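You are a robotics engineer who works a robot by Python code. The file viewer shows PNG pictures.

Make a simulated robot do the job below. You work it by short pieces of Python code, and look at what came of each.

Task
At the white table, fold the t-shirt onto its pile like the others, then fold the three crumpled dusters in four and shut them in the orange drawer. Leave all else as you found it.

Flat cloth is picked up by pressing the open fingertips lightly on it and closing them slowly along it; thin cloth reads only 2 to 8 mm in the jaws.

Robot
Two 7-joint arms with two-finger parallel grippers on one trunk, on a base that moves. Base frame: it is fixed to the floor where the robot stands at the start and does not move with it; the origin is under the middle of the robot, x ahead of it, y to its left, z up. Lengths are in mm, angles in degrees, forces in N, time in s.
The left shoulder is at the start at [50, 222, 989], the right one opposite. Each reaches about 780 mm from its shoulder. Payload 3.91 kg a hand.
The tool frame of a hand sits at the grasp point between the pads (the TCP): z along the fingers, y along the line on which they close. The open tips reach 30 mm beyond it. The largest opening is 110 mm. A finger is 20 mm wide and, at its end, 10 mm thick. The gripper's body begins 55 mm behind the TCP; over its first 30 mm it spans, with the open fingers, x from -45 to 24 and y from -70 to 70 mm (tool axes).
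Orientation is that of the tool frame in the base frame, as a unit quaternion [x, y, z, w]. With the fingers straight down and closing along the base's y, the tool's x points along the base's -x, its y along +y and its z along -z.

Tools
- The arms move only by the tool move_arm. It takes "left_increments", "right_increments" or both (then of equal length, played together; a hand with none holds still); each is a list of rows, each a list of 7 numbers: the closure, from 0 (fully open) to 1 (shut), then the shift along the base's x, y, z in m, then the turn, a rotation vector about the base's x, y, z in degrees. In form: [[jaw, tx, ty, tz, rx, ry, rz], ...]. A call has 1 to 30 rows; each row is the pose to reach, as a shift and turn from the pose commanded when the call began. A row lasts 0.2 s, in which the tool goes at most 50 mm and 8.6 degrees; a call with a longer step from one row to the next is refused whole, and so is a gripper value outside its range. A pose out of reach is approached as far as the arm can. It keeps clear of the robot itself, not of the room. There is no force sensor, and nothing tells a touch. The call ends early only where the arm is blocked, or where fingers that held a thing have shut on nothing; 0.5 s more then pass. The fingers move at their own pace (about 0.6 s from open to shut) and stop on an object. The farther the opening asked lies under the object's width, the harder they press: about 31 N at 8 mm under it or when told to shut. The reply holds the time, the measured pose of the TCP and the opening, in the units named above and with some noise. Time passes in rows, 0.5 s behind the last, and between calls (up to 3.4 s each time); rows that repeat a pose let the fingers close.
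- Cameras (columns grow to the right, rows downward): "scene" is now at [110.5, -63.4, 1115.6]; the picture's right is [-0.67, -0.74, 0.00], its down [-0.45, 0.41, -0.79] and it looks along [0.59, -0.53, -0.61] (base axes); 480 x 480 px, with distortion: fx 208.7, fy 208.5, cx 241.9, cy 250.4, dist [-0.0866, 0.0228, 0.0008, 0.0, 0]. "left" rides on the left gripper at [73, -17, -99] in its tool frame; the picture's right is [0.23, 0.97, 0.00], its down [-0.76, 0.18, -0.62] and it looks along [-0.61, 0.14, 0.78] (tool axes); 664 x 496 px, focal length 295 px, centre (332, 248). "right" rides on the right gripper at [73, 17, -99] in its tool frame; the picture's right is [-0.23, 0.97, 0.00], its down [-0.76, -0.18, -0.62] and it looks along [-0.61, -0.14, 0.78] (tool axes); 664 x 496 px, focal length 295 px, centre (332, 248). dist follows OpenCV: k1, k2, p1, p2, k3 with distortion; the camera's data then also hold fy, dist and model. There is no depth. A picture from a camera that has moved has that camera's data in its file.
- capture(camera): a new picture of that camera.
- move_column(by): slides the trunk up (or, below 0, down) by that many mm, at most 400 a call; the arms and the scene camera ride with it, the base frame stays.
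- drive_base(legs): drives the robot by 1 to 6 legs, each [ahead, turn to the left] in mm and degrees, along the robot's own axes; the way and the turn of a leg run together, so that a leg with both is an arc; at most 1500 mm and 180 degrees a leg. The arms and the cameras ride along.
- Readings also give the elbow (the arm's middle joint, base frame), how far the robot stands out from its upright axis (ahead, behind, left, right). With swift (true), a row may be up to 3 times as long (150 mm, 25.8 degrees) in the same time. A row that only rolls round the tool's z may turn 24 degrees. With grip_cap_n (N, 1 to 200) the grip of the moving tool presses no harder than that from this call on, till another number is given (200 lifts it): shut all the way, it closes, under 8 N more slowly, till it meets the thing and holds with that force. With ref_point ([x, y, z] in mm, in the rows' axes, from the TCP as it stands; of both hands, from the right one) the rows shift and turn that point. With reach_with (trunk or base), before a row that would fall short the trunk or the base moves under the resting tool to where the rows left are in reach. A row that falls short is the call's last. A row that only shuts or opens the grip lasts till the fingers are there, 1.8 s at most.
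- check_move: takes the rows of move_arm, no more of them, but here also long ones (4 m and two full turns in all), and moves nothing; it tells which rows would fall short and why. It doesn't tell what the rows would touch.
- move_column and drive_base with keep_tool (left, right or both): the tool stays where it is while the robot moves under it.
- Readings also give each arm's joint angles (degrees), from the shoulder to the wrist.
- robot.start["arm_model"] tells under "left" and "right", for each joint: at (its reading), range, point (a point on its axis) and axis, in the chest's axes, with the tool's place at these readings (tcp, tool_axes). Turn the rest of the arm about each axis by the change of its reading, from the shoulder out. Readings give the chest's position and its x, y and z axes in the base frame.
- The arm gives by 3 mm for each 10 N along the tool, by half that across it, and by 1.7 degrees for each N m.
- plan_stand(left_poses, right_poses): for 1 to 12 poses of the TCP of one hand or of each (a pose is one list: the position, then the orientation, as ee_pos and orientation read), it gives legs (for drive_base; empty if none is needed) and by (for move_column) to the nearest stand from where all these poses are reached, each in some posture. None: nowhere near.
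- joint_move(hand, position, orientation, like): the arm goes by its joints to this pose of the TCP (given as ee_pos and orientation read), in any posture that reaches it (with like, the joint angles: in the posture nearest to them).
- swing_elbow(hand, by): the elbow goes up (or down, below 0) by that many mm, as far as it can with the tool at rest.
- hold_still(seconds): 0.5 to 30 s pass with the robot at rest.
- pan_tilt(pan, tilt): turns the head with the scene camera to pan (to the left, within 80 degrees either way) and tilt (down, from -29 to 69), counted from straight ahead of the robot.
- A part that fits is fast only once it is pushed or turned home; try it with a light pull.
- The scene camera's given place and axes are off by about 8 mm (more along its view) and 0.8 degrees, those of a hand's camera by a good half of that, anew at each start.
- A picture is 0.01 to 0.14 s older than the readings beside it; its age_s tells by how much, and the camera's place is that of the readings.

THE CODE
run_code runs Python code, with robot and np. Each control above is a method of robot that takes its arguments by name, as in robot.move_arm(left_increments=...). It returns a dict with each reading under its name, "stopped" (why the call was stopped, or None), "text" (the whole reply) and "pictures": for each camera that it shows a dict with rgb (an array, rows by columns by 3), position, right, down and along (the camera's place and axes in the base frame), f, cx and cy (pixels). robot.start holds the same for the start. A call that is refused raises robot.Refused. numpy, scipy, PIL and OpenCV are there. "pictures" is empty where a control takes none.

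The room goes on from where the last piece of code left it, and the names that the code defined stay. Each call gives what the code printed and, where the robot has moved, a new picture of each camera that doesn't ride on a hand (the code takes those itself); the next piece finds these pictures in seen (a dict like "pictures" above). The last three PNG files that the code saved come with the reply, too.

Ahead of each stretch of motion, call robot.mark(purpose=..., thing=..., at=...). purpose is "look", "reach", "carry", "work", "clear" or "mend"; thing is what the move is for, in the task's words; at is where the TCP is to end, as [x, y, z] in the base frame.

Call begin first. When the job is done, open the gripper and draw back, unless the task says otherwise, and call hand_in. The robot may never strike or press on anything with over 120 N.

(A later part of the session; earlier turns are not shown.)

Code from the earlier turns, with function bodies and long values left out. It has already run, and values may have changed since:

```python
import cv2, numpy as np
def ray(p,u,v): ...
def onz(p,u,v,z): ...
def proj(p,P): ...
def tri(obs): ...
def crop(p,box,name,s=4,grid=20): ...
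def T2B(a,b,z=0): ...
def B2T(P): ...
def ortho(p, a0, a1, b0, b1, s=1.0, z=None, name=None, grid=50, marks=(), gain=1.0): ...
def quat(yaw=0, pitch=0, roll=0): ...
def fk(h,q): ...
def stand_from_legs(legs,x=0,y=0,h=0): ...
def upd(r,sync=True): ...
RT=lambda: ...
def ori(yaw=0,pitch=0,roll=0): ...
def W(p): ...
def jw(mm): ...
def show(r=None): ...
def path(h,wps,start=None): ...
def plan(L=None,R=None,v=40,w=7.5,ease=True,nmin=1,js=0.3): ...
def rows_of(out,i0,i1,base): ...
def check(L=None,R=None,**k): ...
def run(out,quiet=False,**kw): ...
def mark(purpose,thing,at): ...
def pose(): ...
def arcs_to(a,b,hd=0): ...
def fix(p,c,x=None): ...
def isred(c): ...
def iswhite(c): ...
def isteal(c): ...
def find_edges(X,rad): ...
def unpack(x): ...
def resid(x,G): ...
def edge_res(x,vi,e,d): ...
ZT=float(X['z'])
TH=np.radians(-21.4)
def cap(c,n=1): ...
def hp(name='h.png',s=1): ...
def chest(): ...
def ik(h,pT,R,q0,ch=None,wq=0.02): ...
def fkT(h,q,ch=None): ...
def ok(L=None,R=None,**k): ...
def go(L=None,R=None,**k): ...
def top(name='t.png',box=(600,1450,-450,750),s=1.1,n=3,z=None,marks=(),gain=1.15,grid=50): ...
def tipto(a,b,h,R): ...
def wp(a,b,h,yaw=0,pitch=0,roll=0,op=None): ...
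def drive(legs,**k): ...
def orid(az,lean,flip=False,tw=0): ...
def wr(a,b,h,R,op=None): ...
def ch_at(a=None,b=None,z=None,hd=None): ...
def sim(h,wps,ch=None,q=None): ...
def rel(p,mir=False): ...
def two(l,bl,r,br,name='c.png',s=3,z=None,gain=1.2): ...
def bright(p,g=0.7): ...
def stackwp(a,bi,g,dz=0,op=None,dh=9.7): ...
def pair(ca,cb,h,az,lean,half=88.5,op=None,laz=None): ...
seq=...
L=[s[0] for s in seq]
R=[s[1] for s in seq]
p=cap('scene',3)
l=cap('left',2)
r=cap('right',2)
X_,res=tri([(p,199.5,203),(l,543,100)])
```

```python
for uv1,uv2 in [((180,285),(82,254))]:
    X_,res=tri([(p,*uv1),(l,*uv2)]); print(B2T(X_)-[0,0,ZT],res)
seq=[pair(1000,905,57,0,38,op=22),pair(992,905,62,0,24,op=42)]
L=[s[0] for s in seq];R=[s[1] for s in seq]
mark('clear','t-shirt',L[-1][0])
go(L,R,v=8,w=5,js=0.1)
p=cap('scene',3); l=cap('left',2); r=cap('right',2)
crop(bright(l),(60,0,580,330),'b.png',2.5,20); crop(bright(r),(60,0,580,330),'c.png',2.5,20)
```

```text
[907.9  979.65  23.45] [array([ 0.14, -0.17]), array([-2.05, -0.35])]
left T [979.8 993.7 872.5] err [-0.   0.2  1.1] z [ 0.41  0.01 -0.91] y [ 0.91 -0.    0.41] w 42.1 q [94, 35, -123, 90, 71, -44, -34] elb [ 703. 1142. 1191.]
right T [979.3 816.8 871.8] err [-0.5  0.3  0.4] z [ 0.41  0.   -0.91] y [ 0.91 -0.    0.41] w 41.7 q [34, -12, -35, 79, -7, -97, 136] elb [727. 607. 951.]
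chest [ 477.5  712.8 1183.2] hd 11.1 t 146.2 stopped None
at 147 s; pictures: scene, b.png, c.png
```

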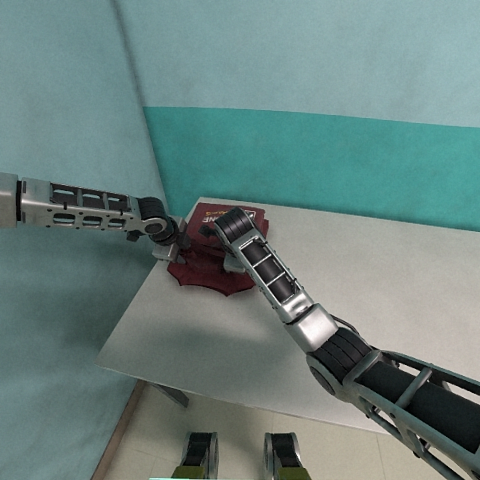

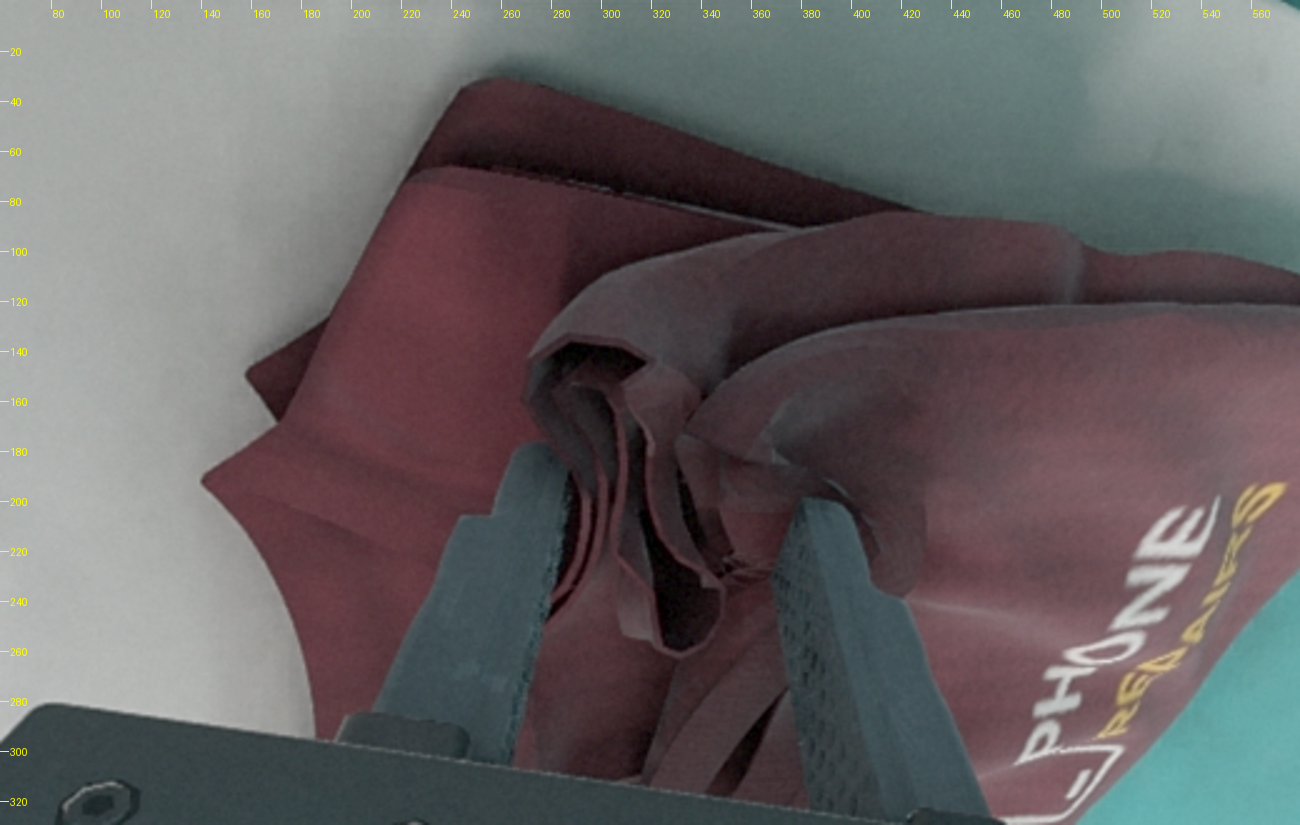

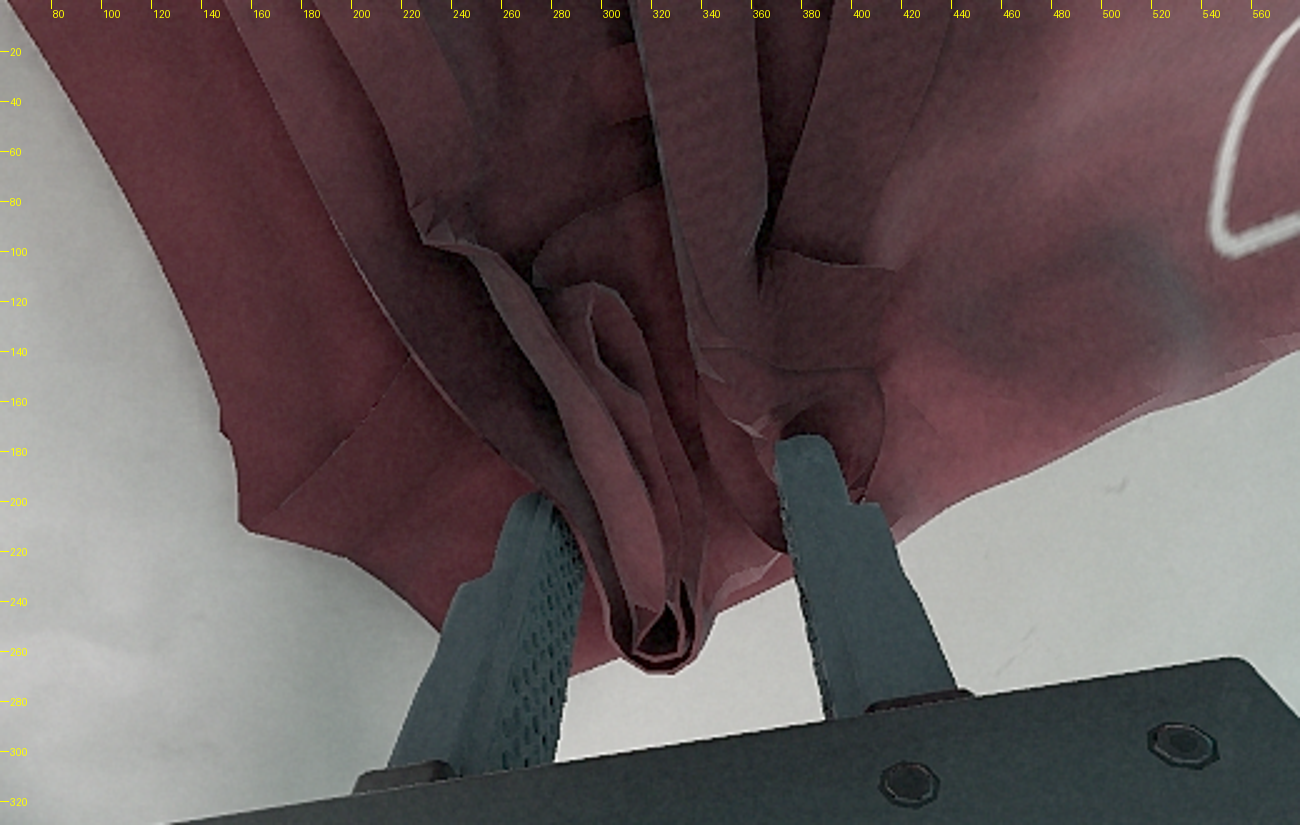

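```python
seq=[pair(966,905,66,0,14,op=100)]
L=[s[0] for s in seq];R=[s[1] for s in seq]
go(L,R,v=8,w=5,js=0.12)
p=cap('scene',3); l2=cap('left',2); r2=cap('right',2)
crop(bright(l2),(60,0,580,330),'b.png',2.5,20); crop(bright(r2),(60,0,580,330),'c.png',2.5,20)
```

```text
left T [958.5 993.7 877.1] err [-0.3  0.2 -0. ] z [ 0.24 -0.   -0.97] y [0.97 0.   0.24] w 100.2 q [95, 35, -122, 88, 85, -51, -44] elb [ 704. 1142. 1196.]
right T [958.3 816.6 877.3] err [-0.4  0.1  0.2] z [ 0.25  0.   -0.97] y [ 0.97 -0.    0.25] w 99.8 q [35, -14, -31, 78, -3, -105, 134] elb [727. 619. 958.]
chest [ 477.5  712.7 1183.2] hd 11.1 t 148.9 stopped None
at 149 s; pictures: scene, b.png, c.png
```

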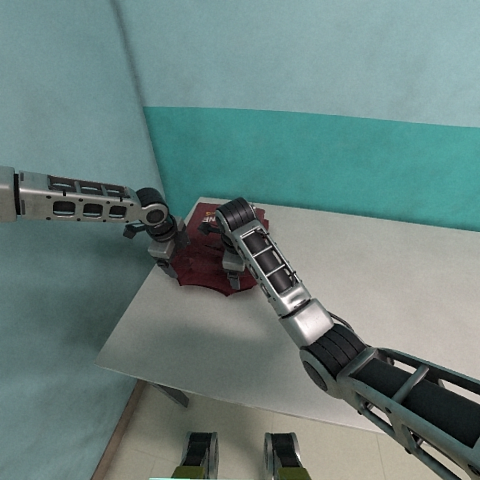

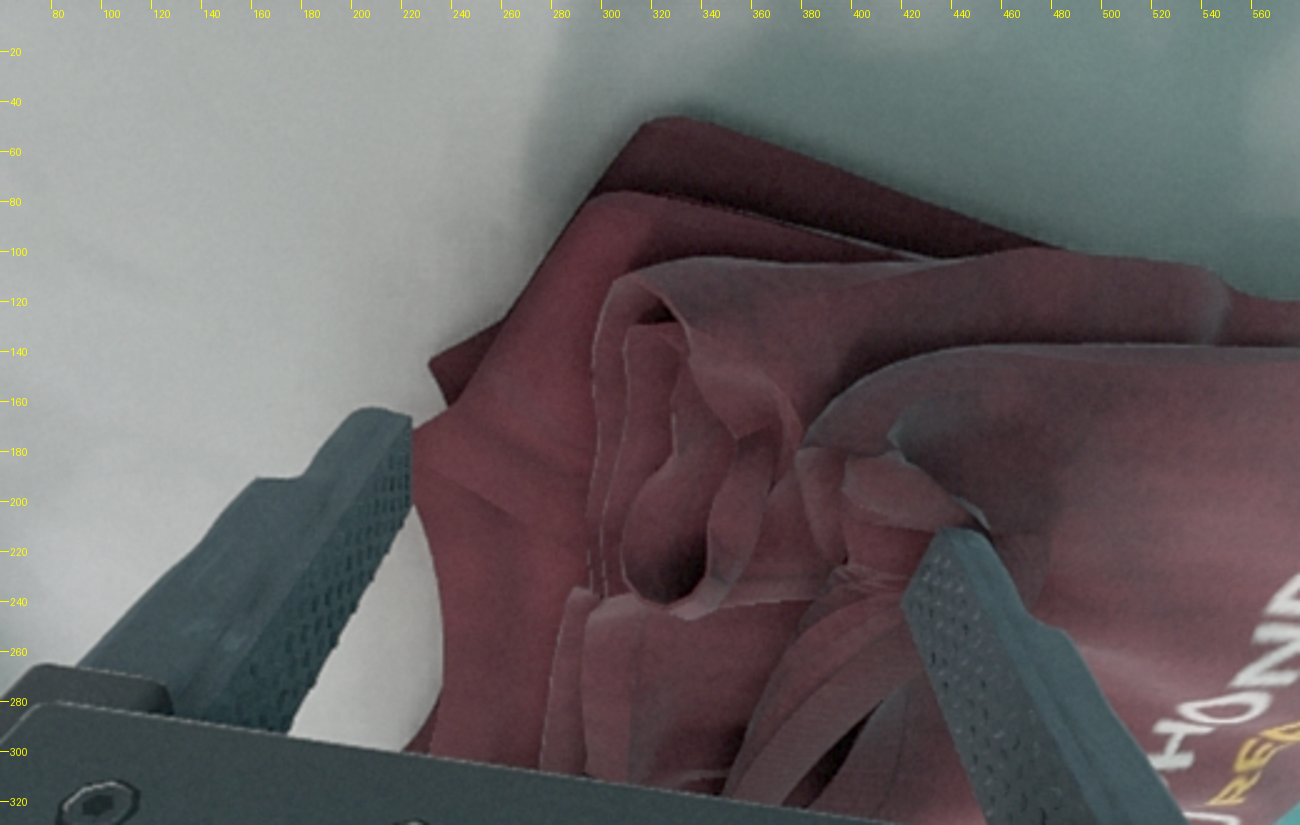

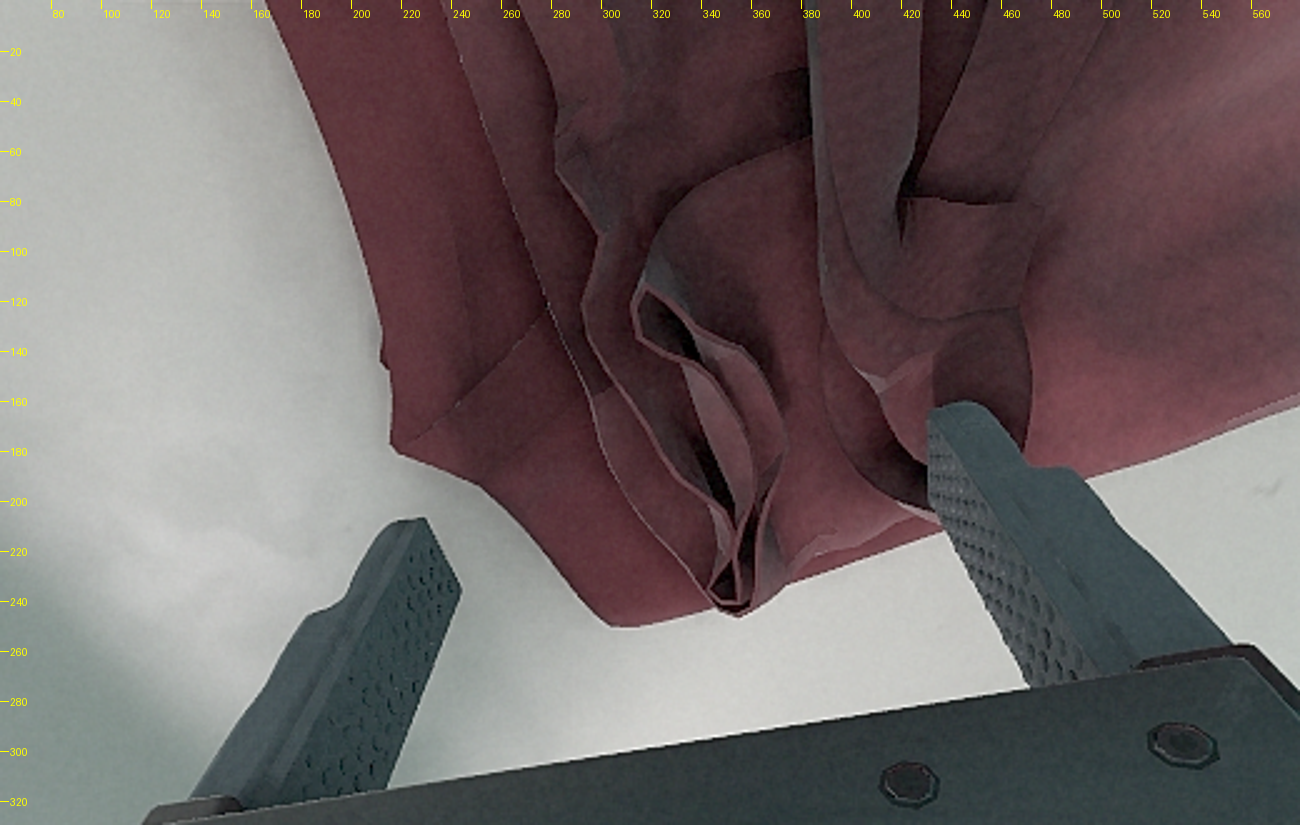

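```python
def tr(*o):
    X_,res=tri(list(o)); print((B2T(X_)-[0,0,ZT]).round(),np.round(res,1).tolist())
tr((r,418,107),(r2,477,82)); tr((r,410,146),(r2,468,123)); tr((r,364,100),(r2,420,78)); tr((r,551,99),(r2,575,102))
tr((l,429,205),(l2,479,212)); tr((l,331,173),(l2,379,178)); tr((l,395,193),(l2,454,208))
two(l2,(880,1130,900,1100),r2,(880,1130,740,940),z=ZT+55,gain=1.8,s=3)
```

```text
[993. 872. 137.] [[3.1, -1.6], [-3.3, 1.5]]
[992. 864. 136.] [[4.6, -0.7], [-4.7, 0.5]]
[990. 873. 119.] [[0.5, -0.3], [-0.5, 0.2]]
[980. 880. 172.] [[-2.0, 19.2], [3.2, -17.0]]
[1022. 1013.   95.] [[3.4, -0.3], [-3.5, 0.0]]
[1015.  987.   16.] [[-0.3, 0.0], [0.3, -0.0]]
[ 918. 1068.  183.] [[-10395.0, -10193.0], [-1186.7, -4691.1]]
at 149 s; pictures: a.png, b.png, c.png
```

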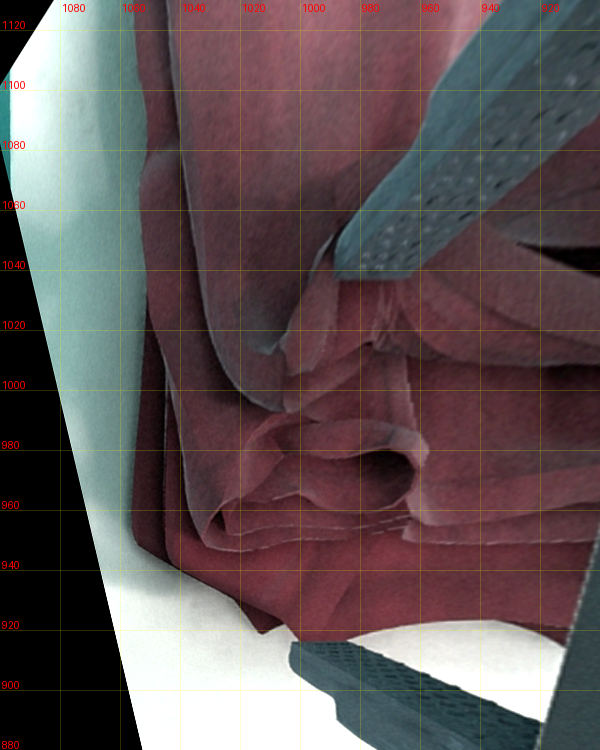

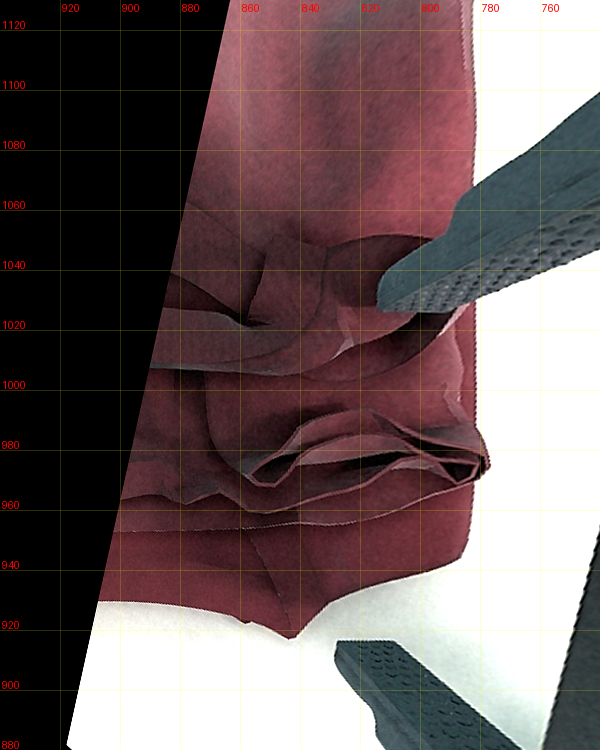

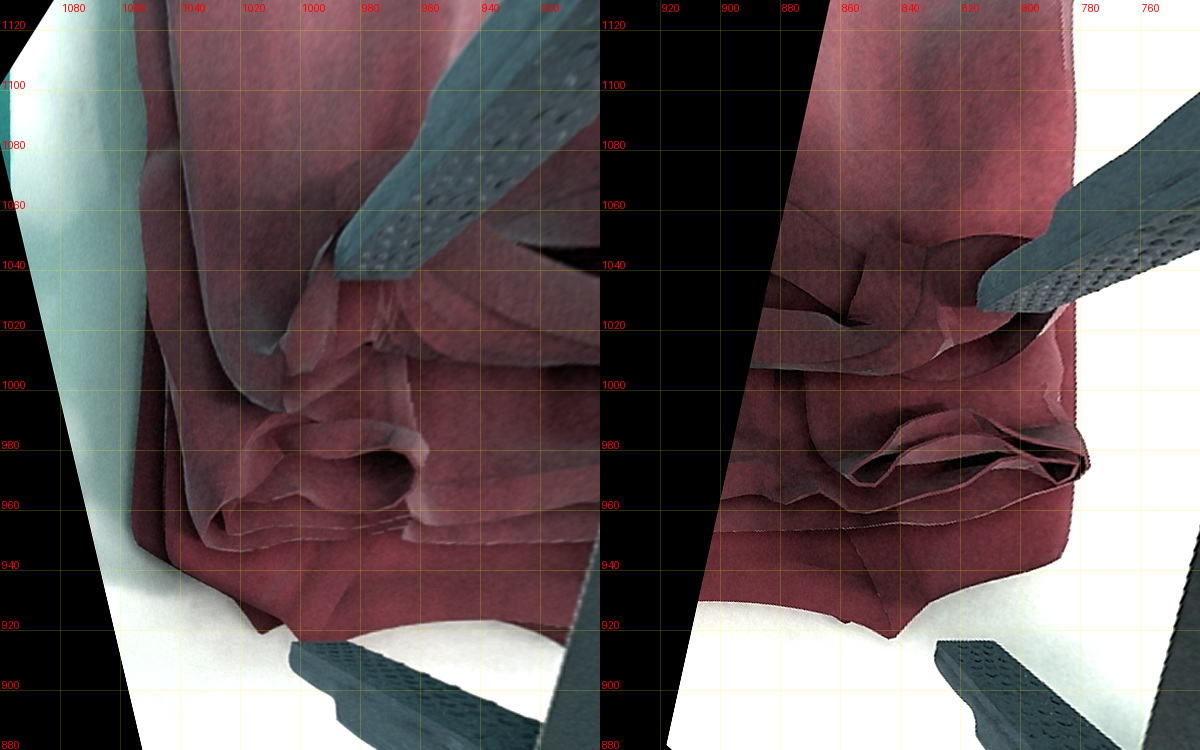

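```python
Rb=ori(0,14)
L=[wr(1010,992,100,ori(-55,14),60),wr(1072,990,82,Rb,46),wr(1072,990,53,Rb),wr(1000,990,49,Rb),wr(950,990,44,Rb),wr(905,990,38,Rb),wr(880,990,75,Rb)]
R=[wr(1010,820,100,ori(-55,14),60),wr(1070,826,82,ori(0,22),46),wr(1070,826,54,ori(0,22)),wr(1000,826,50,ori(0,18)),wr(950,826,44,Rb),wr(905,826,38,Rb),wr(880,826,75,Rb)]
L[1]=wr(1072,990,82,ori(0,24),46); L[2]=wr(1072,990,54,ori(0,24)); L[3]=wr(1000,990,50,ori(0,18))
sim('left',L);sim('right',R)
mark('work','t-shirt',L[2][0])
go(L[:3],R[:3],v=[30,30,12])
l,r=hp(s=1.2)
```

```text
left [1003.  992.  911.] [  96   29 -118   77   92  -56  -18] err 0.0 elb [ 721. 1120. 1202.] wr [ 957.  992. 1095.]
left [1060.  990.  891.] [  90   24 -116   65   87  -46   36] err 0.0 elb [ 738. 1096. 1175.] wr [ 982.  990. 1065.]
left [1060.  990.  863.] [  87   23 -117   62   86  -43   36] err 0.0 elb [ 741. 1090. 1159.] wr [ 982.  990. 1037.]
left [991. 990. 861.] [  91   31 -120   81   82  -47   45] err 0.0 elb [ 717. 1126. 1179.] wr [ 932.  990. 1041.]
left [943. 990. 855.] [  93   35 -122   91   80  -50   50] err 0.0 elb [ 701. 1144. 1185.] wr [ 897.  990. 1039.]
left [898. 990. 849.] [  94   41 -124  102   72  -50   59] err 0.0 elb [ 681. 1165. 1187.] wr [ 852.  990. 1033.]
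left [873. 990. 886.] [  99   46 -124  111   72  -54   60] err 0.0 elb [ 659. 1181. 1207.] wr [ 827.  990. 1070.]
right [1003.  820.  911.] [  48  -11  -34   68    8 -104  102] err 0.0 elb [ 778.  615. 1000.] wr [ 957.  820. 1095.]
right [1059.  826.  892.] [ 56  -8 -46  54  16 -87  51] err 0.0 elb [ 805.  605. 1031.] wr [ 988.  826. 1068.]
right [1059.  826.  864.] [ 54  -8 -46  50  15 -83  52] err 0.0 elb [ 800.  607. 1024.] wr [ 988.  826. 1040.]
right [991. 826. 861.] [ 46  -5 -48  69  15 -95  57] err 0.0 elb [779. 587. 988.] wr [ 932.  826. 1041.]
right [943. 826. 855.] [  41   -4  -49   78   16 -101   60] err 0.0 elb [762. 581. 969.] wr [ 897.  826. 1039.]
right [898. 826. 849.] [  36   -4  -52   87   14 -105   64] err 0.0 elb [742. 573. 950.] wr [ 852.  826. 1033.]
right [873. 826. 886.] [  36   -5  -52   94   14 -113   67] err 0.0 elb [740. 578. 950.] wr [ 827.  826. 1070.]
left T [1059.3  990.1  864. ] err [-0.5  0.1  0.6] z [ 0.4   0.   -0.91] y [-0.  1.  0.] w 45.2 q [88, 22, -118, 62, 87, -43, 36] elb [ 742. 1089. 1162.]
right T [1058.3  826.   864.5] err [-0.5 -0.   0.7] z [ 0.38  0.   -0.93] y [-0.  1.  0.] w 46.0 q [55, -8, -48, 51, 17, -83, 52] elb [ 802.  604. 1025.]
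chest [ 477.4  712.6 1182.5] hd 11.1 t 153.0 stopped None
at 153 s; pictures: scene, h.png
```

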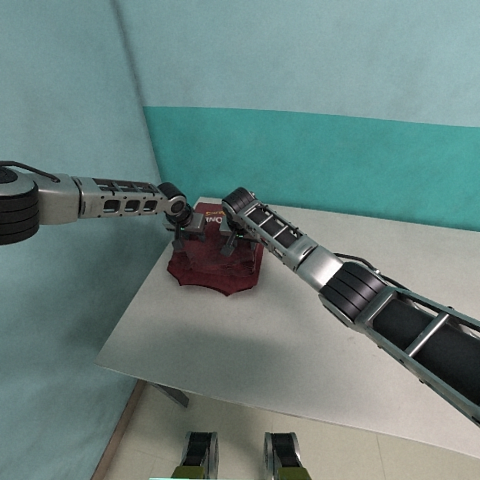

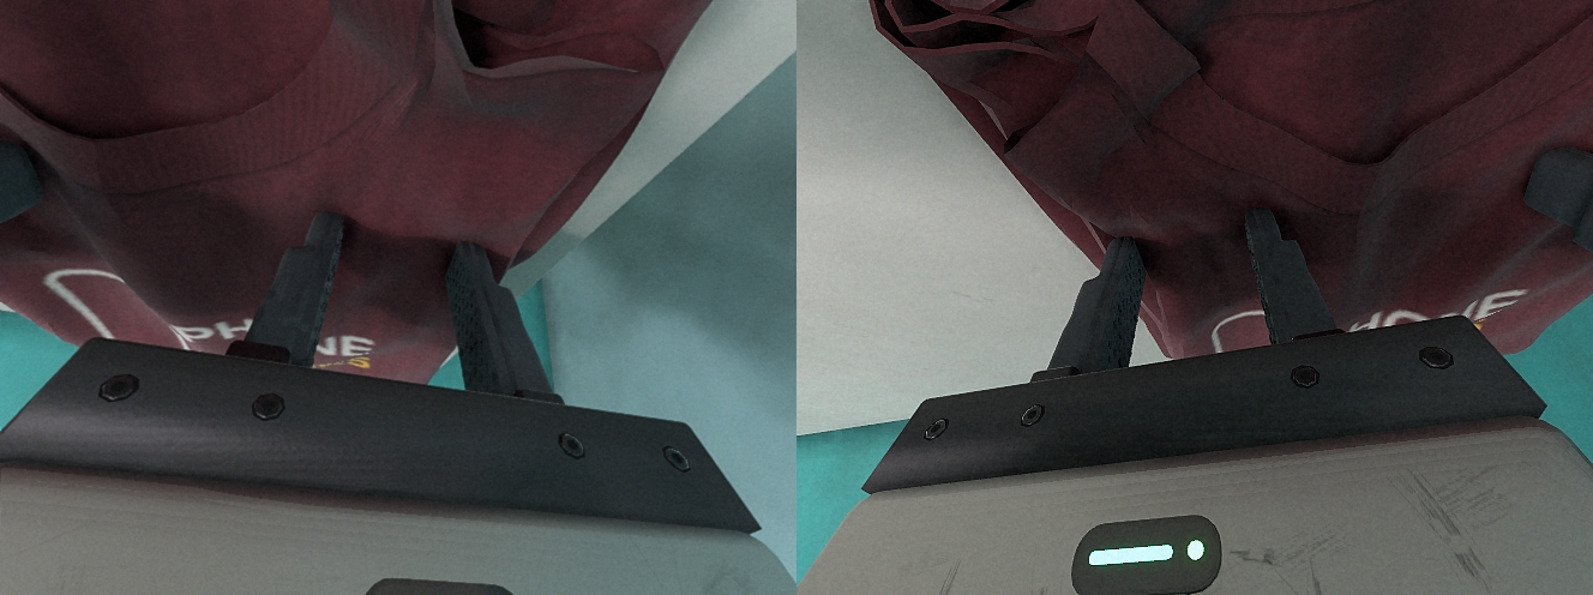

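```python
L=[wr(1030,990,56,ori(0,20)),wr(990,990,54,ori(0,18)),wr(950,990,48,Rb),wr(905,990,42,Rb),wr(880,985,95,ori(0,16))]
R=[wr(1030,826,56,ori(0,20)),wr(990,826,53,ori(0,18)),wr(950,826,47,Rb),wr(905,826,41,Rb),wr(880,815,95,ori(0,18))]
mark('work','t-shirt',L[3][0])
go(L,R,v=[12,13,13,14,25])
l,r=hp(s=1.2); p=top(box=(820,1350,680,1130),s=2,z=ZT+55,gain=1.5)
```

```text
left T [870.9 984.9 906.2] err [-0.8 -0.1  0.4] z [ 0.28  0.   -0.96] y [-0.  1.  0.] w 45.2 q [101, 48, -122, 115, 70, -56, 63] elb [ 651. 1185. 1212.]
right T [870.4 814.6 905.5] err [-0.4 -0.4 -0. ] z [ 0.31  0.   -0.95] y [-0.  1.  0.] w 45.6 q [38, -1, -56, 100, 16, -115, 70] elb [754. 563. 957.]
chest [ 477.5  712.6 1183.5] hd 11.1 t 156.7 stopped None
at 157 s; pictures: scene, h.png, t.png
```

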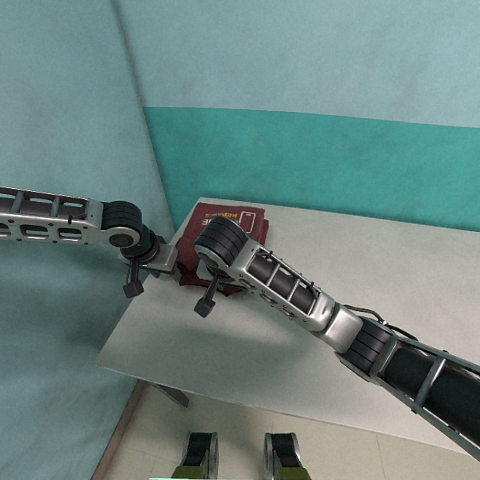

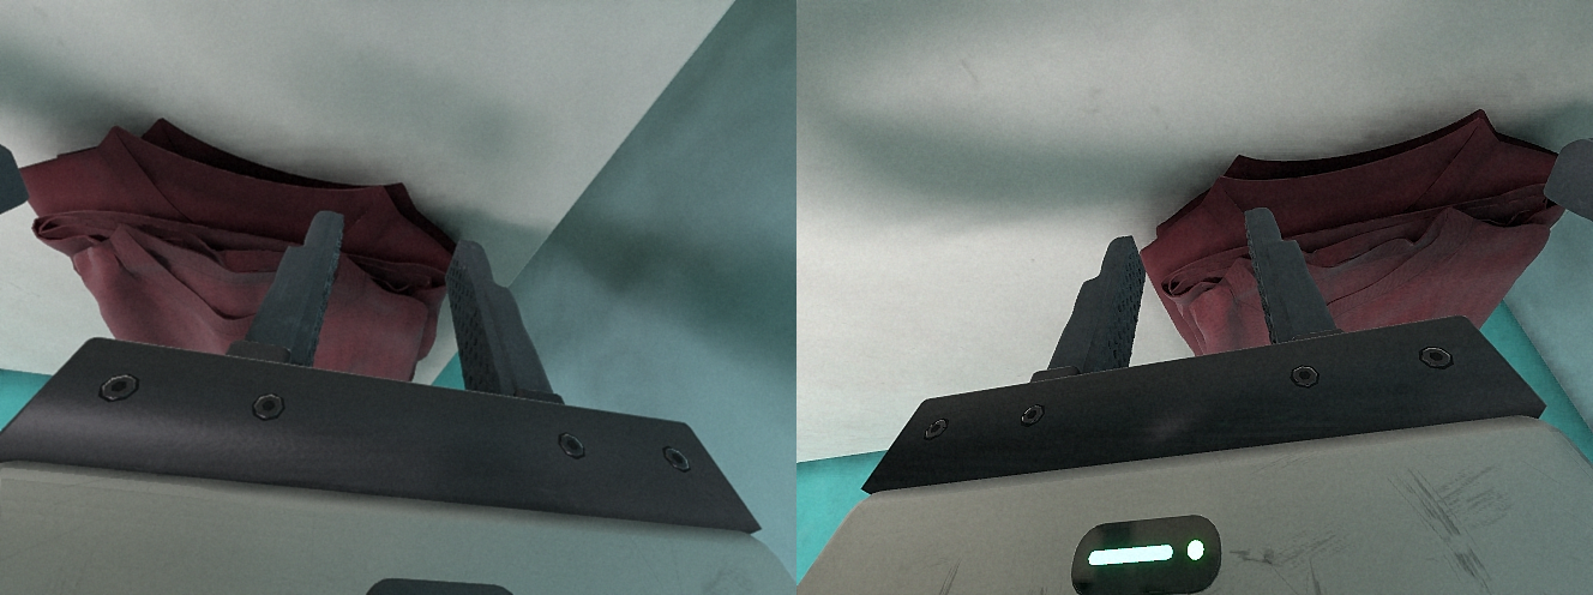

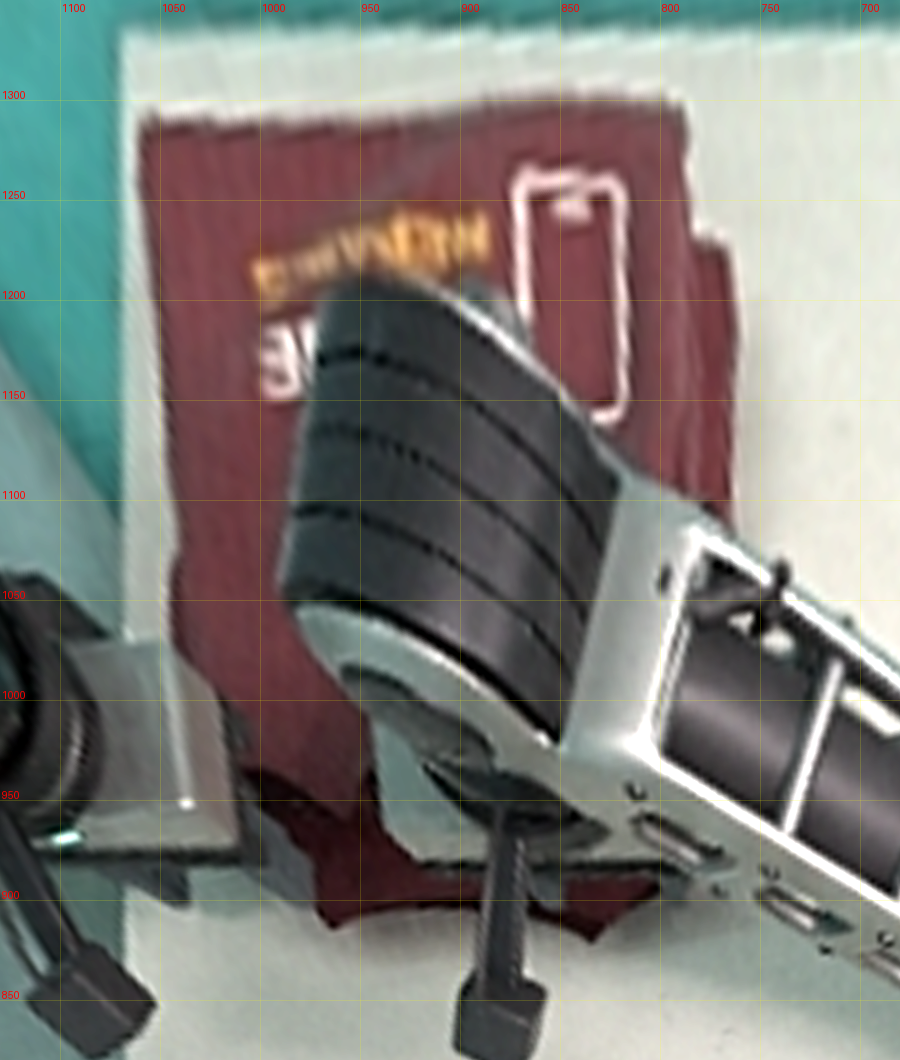

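```python
R=[wr(900,540,150,ori(0,15),46)]
mark('clear','t-shirt',R[-1][0])
go(None,R,v=42)
p=top(box=(820,1350,680,1130),s=2,z=ZT+50,gain=1.5,n=5); crop(bright(p),(150,190,290,310),'a.png',8,10); l,r=hp(s=1.2)
```

```text
left T [871.  985.  906.2] err [-0.7  0.   0.4] z [ 0.28  0.   -0.96] y [-0.  1.  0.] w 45.2 q [101, 48, -122, 114, 71, -57, 62] elb [ 651. 1185. 1212.]
right T [891.6 539.5 961.6] err [-0.6 -0.5  0.6] z [ 0.26  0.   -0.96] y [0.   1.   0.01] w 45.6 q [51, 64, -55, 132, 63, -95, 71] elb [ 738.  273. 1099.]
chest [ 477.5  712.7 1182.7] hd 11.1 t 158.8 stopped None
at 159 s; pictures: scene, t.png, a.png, h.png
```

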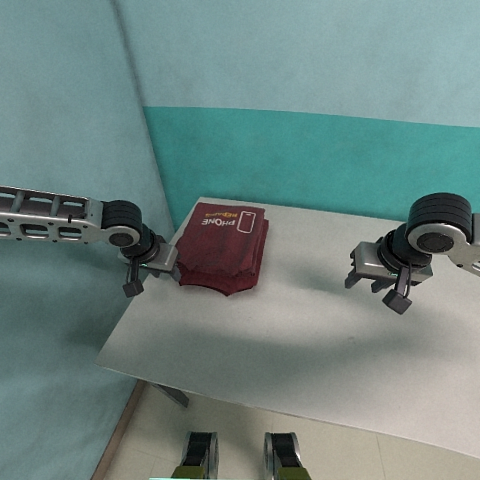

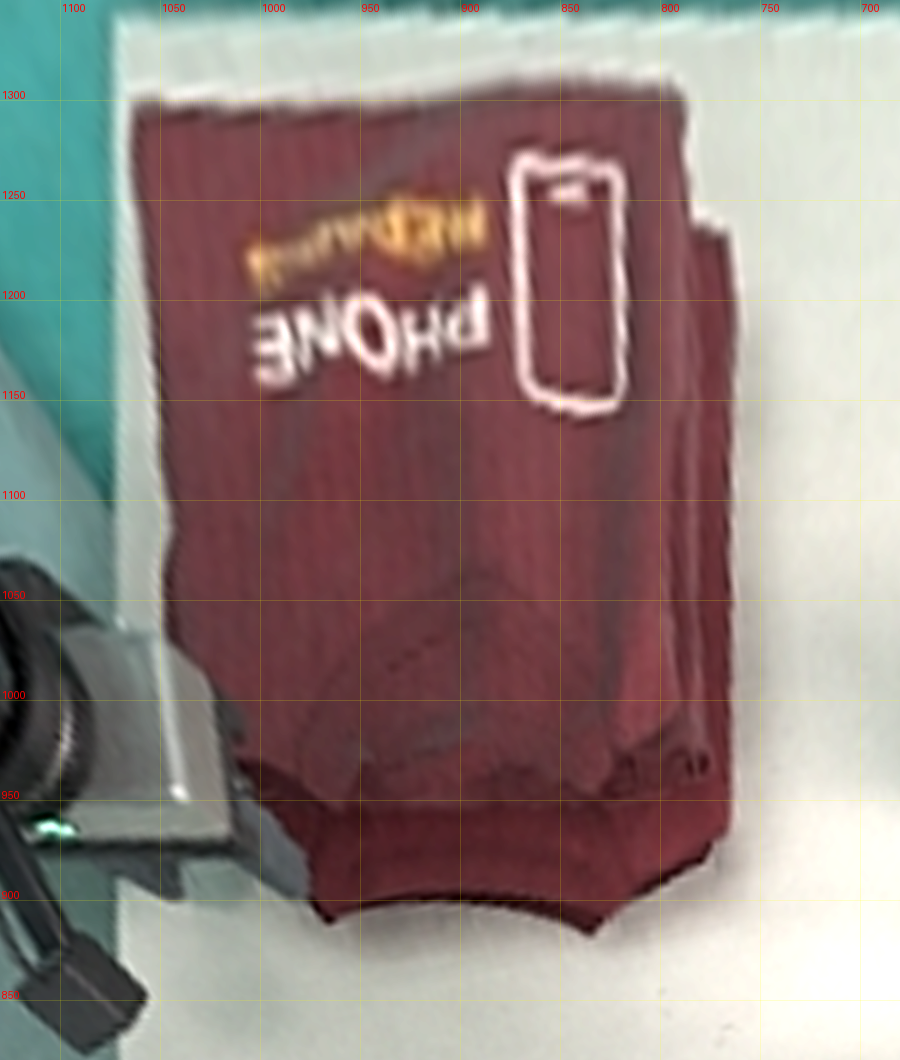

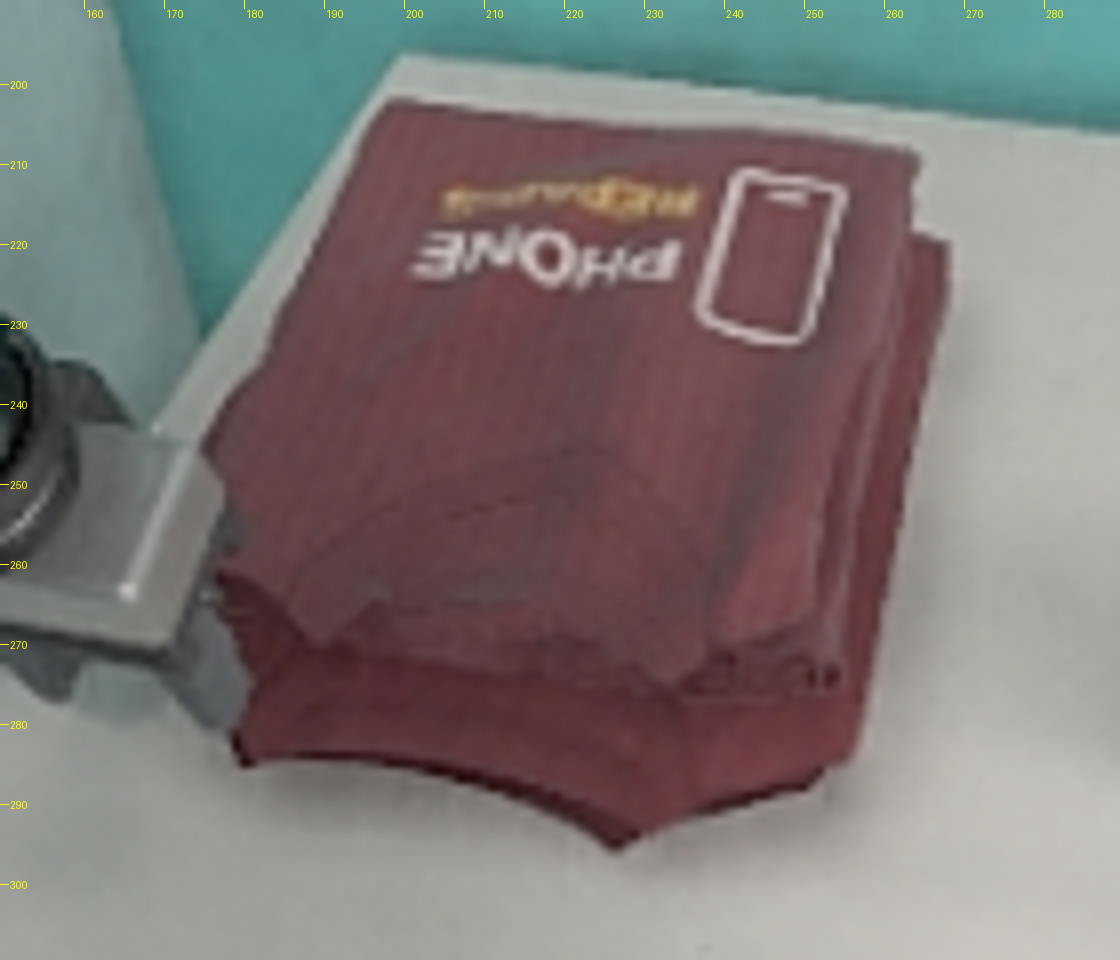

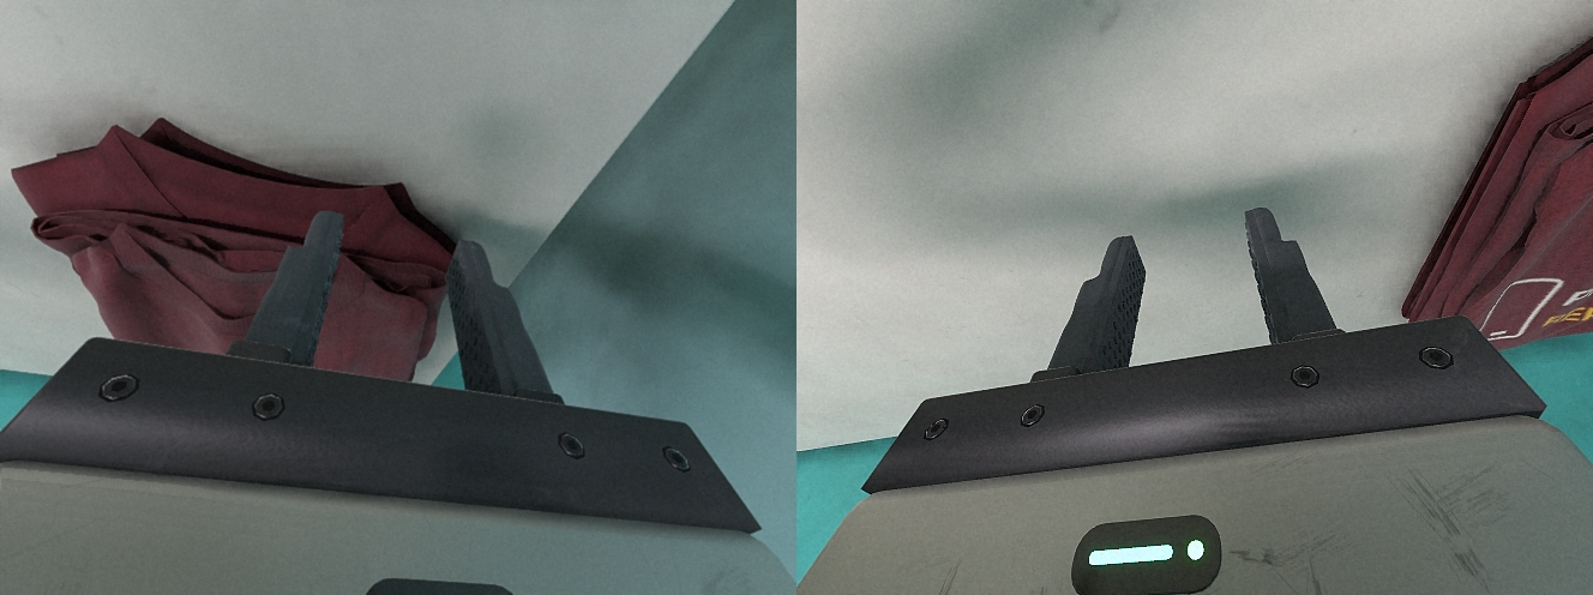

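```python
r=cap('right',3); l=cap('left',3)
crop(bright(r),(490,20,664,300),'a.png',4,20)
crop(bright(l),(0,80,420,330),'b.png',3,20)
```

```text
at 159 s; pictures: a.png, b.png
```

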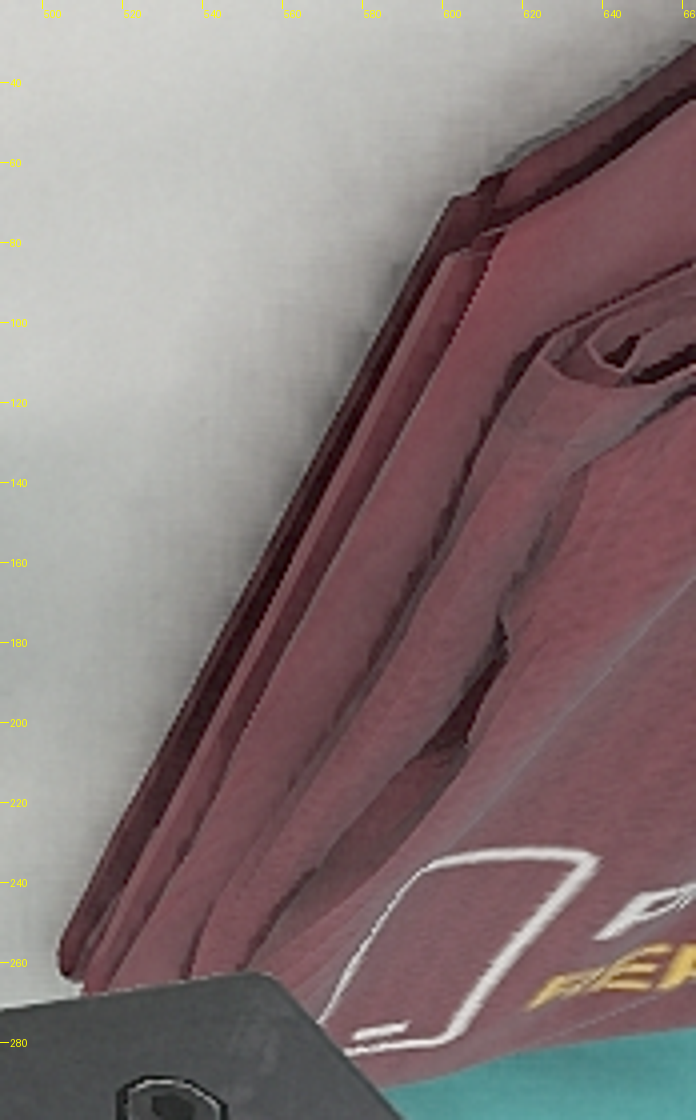

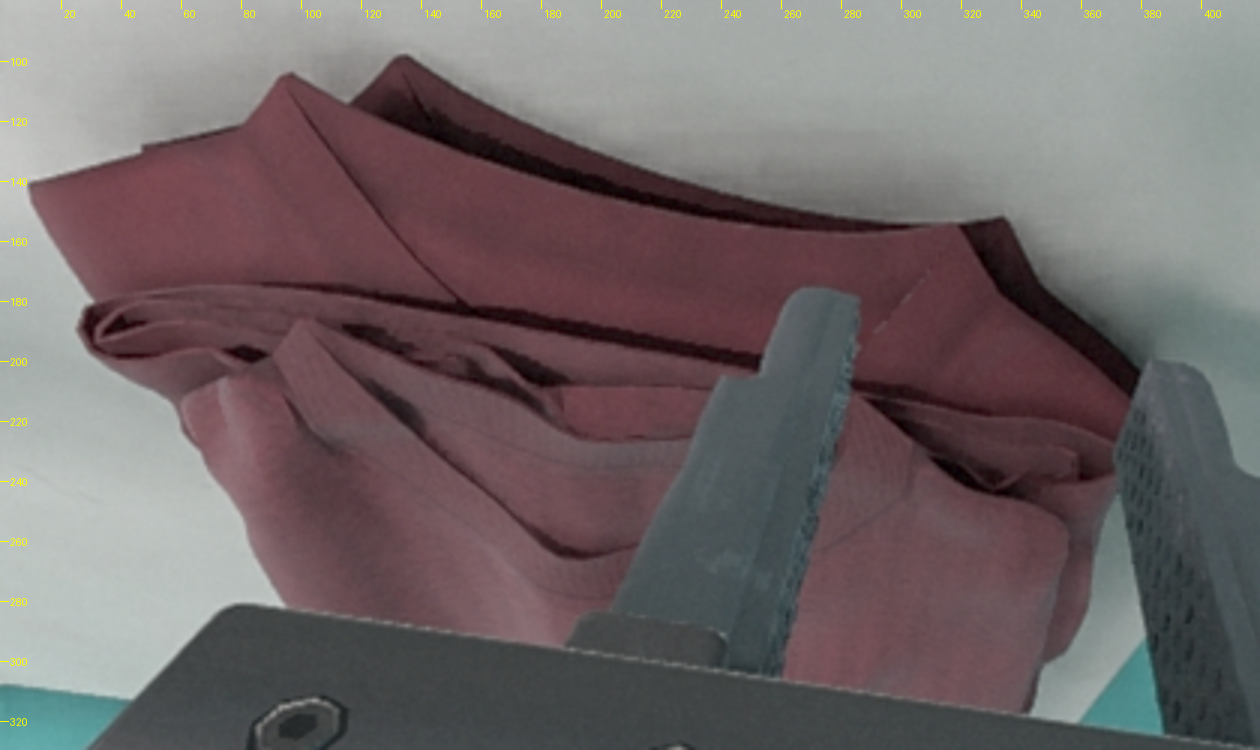

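```python
tr((p,249.5,232),(r,597,235)); tr((p,237,229),(r,638,233)); tr((p,242,211),(r,602,279)); tr((p,248,213.5),(r,584,277))
tr((l,26,190),(r,625,106)); tr((l,101,186),(p,233,274.5)); tr((l,9,141),(r,612,78)); tr((l,96,104),(p,226.5,295.5))
```

```text
[1139.  821.   55.] [[-0.3, 0.7], [-0.4, 2.2]]
[1142.  865.   59.] [[-0.2, 0.5], [-0.3, 1.5]]
[1243.  868.   66.] [[-0.2, 0.4], [-0.3, 1.2]]
[1238.  844.   61.] [[-0.3, 0.5], [-0.4, 1.4]]
[970. 773.  46.] [[-0.9, -7.4], [1.7, 6.4]]
[952. 833.  52.] [[0.5, 1.7], [0.1, 0.4]]
[949. 763.  27.] [[-0.1, -0.7], [0.1, 0.6]]
[899. 839.  30.] [[-0.6, -3.5], [0.1, -0.7]]
at 159 s; pictures: none, as the robot has not moved
```

```python
L=[wr(790,1010,190,ori(-20,5),46)]
R=[wr(890,460,190,ori(30,5),46)]
mark('clear','t-shirt',L[-1][0])
go(L,R,v=40)
legs=[[-62,-8],[0,-93],[745,0],[0,90],[60,0]]
x_,y_,h_=stand_from_legs(legs,*pose()); print(B2T([x_,y_,0]),h_-np.degrees(TH))
mark('reach','dusters',[850,-350,1000])
drive(legs)
p=top(box=(620,1450,-850,350),s=1.1,n=4); l,r=hp(s=1.2)
```

```text
left T [ 786.6 1010.  1002.1] err [-0.8  0.   0.2] z [ 0.09 -0.   -1.  ] y [0.34 0.94 0.03] w 45.2 q [119, 61, -121, 128, 94, -75, 32] elb [ 576. 1216. 1250.]
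right T [ 886.9  460.  1002.3] err [-0.5  0.   0.4] z [ 0.08  0.   -1.  ] y [-0.5   0.87 -0.04] w 45.6 q [55, 78, -50, 125, 84, -96, 25] elb [ 694.  235. 1149.]
chest [ 477.5  712.8 1183.5] hd 11.1 t 160.4 stopped None
[477.06 -39.76   0.  ] 0.07670441591238131
left T [ 852.4  176.5 1002.1] err [0. 0. 0.] z [ 0.08 -0.02 -1.  ] y [0.51 0.86 0.03] w 45.2 q [118, 61, -121, 127, 94, -75, 32] elb [ 684.  419. 1250.]
right T [ 846.6 -381.5 1002.1] err [0. 0. 0.] z [ 0.08 -0.01 -1.  ] y [-0.32  0.95 -0.04] w 45.6 q [55, 78, -50, 125, 84, -96, 25] elb [ 615. -566. 1149.]
chest [ 492.2  -56.5 1183.5] hd 0.2 t 173.6 stopped None
at 174 s; pictures: scene, t.png, h.png
```

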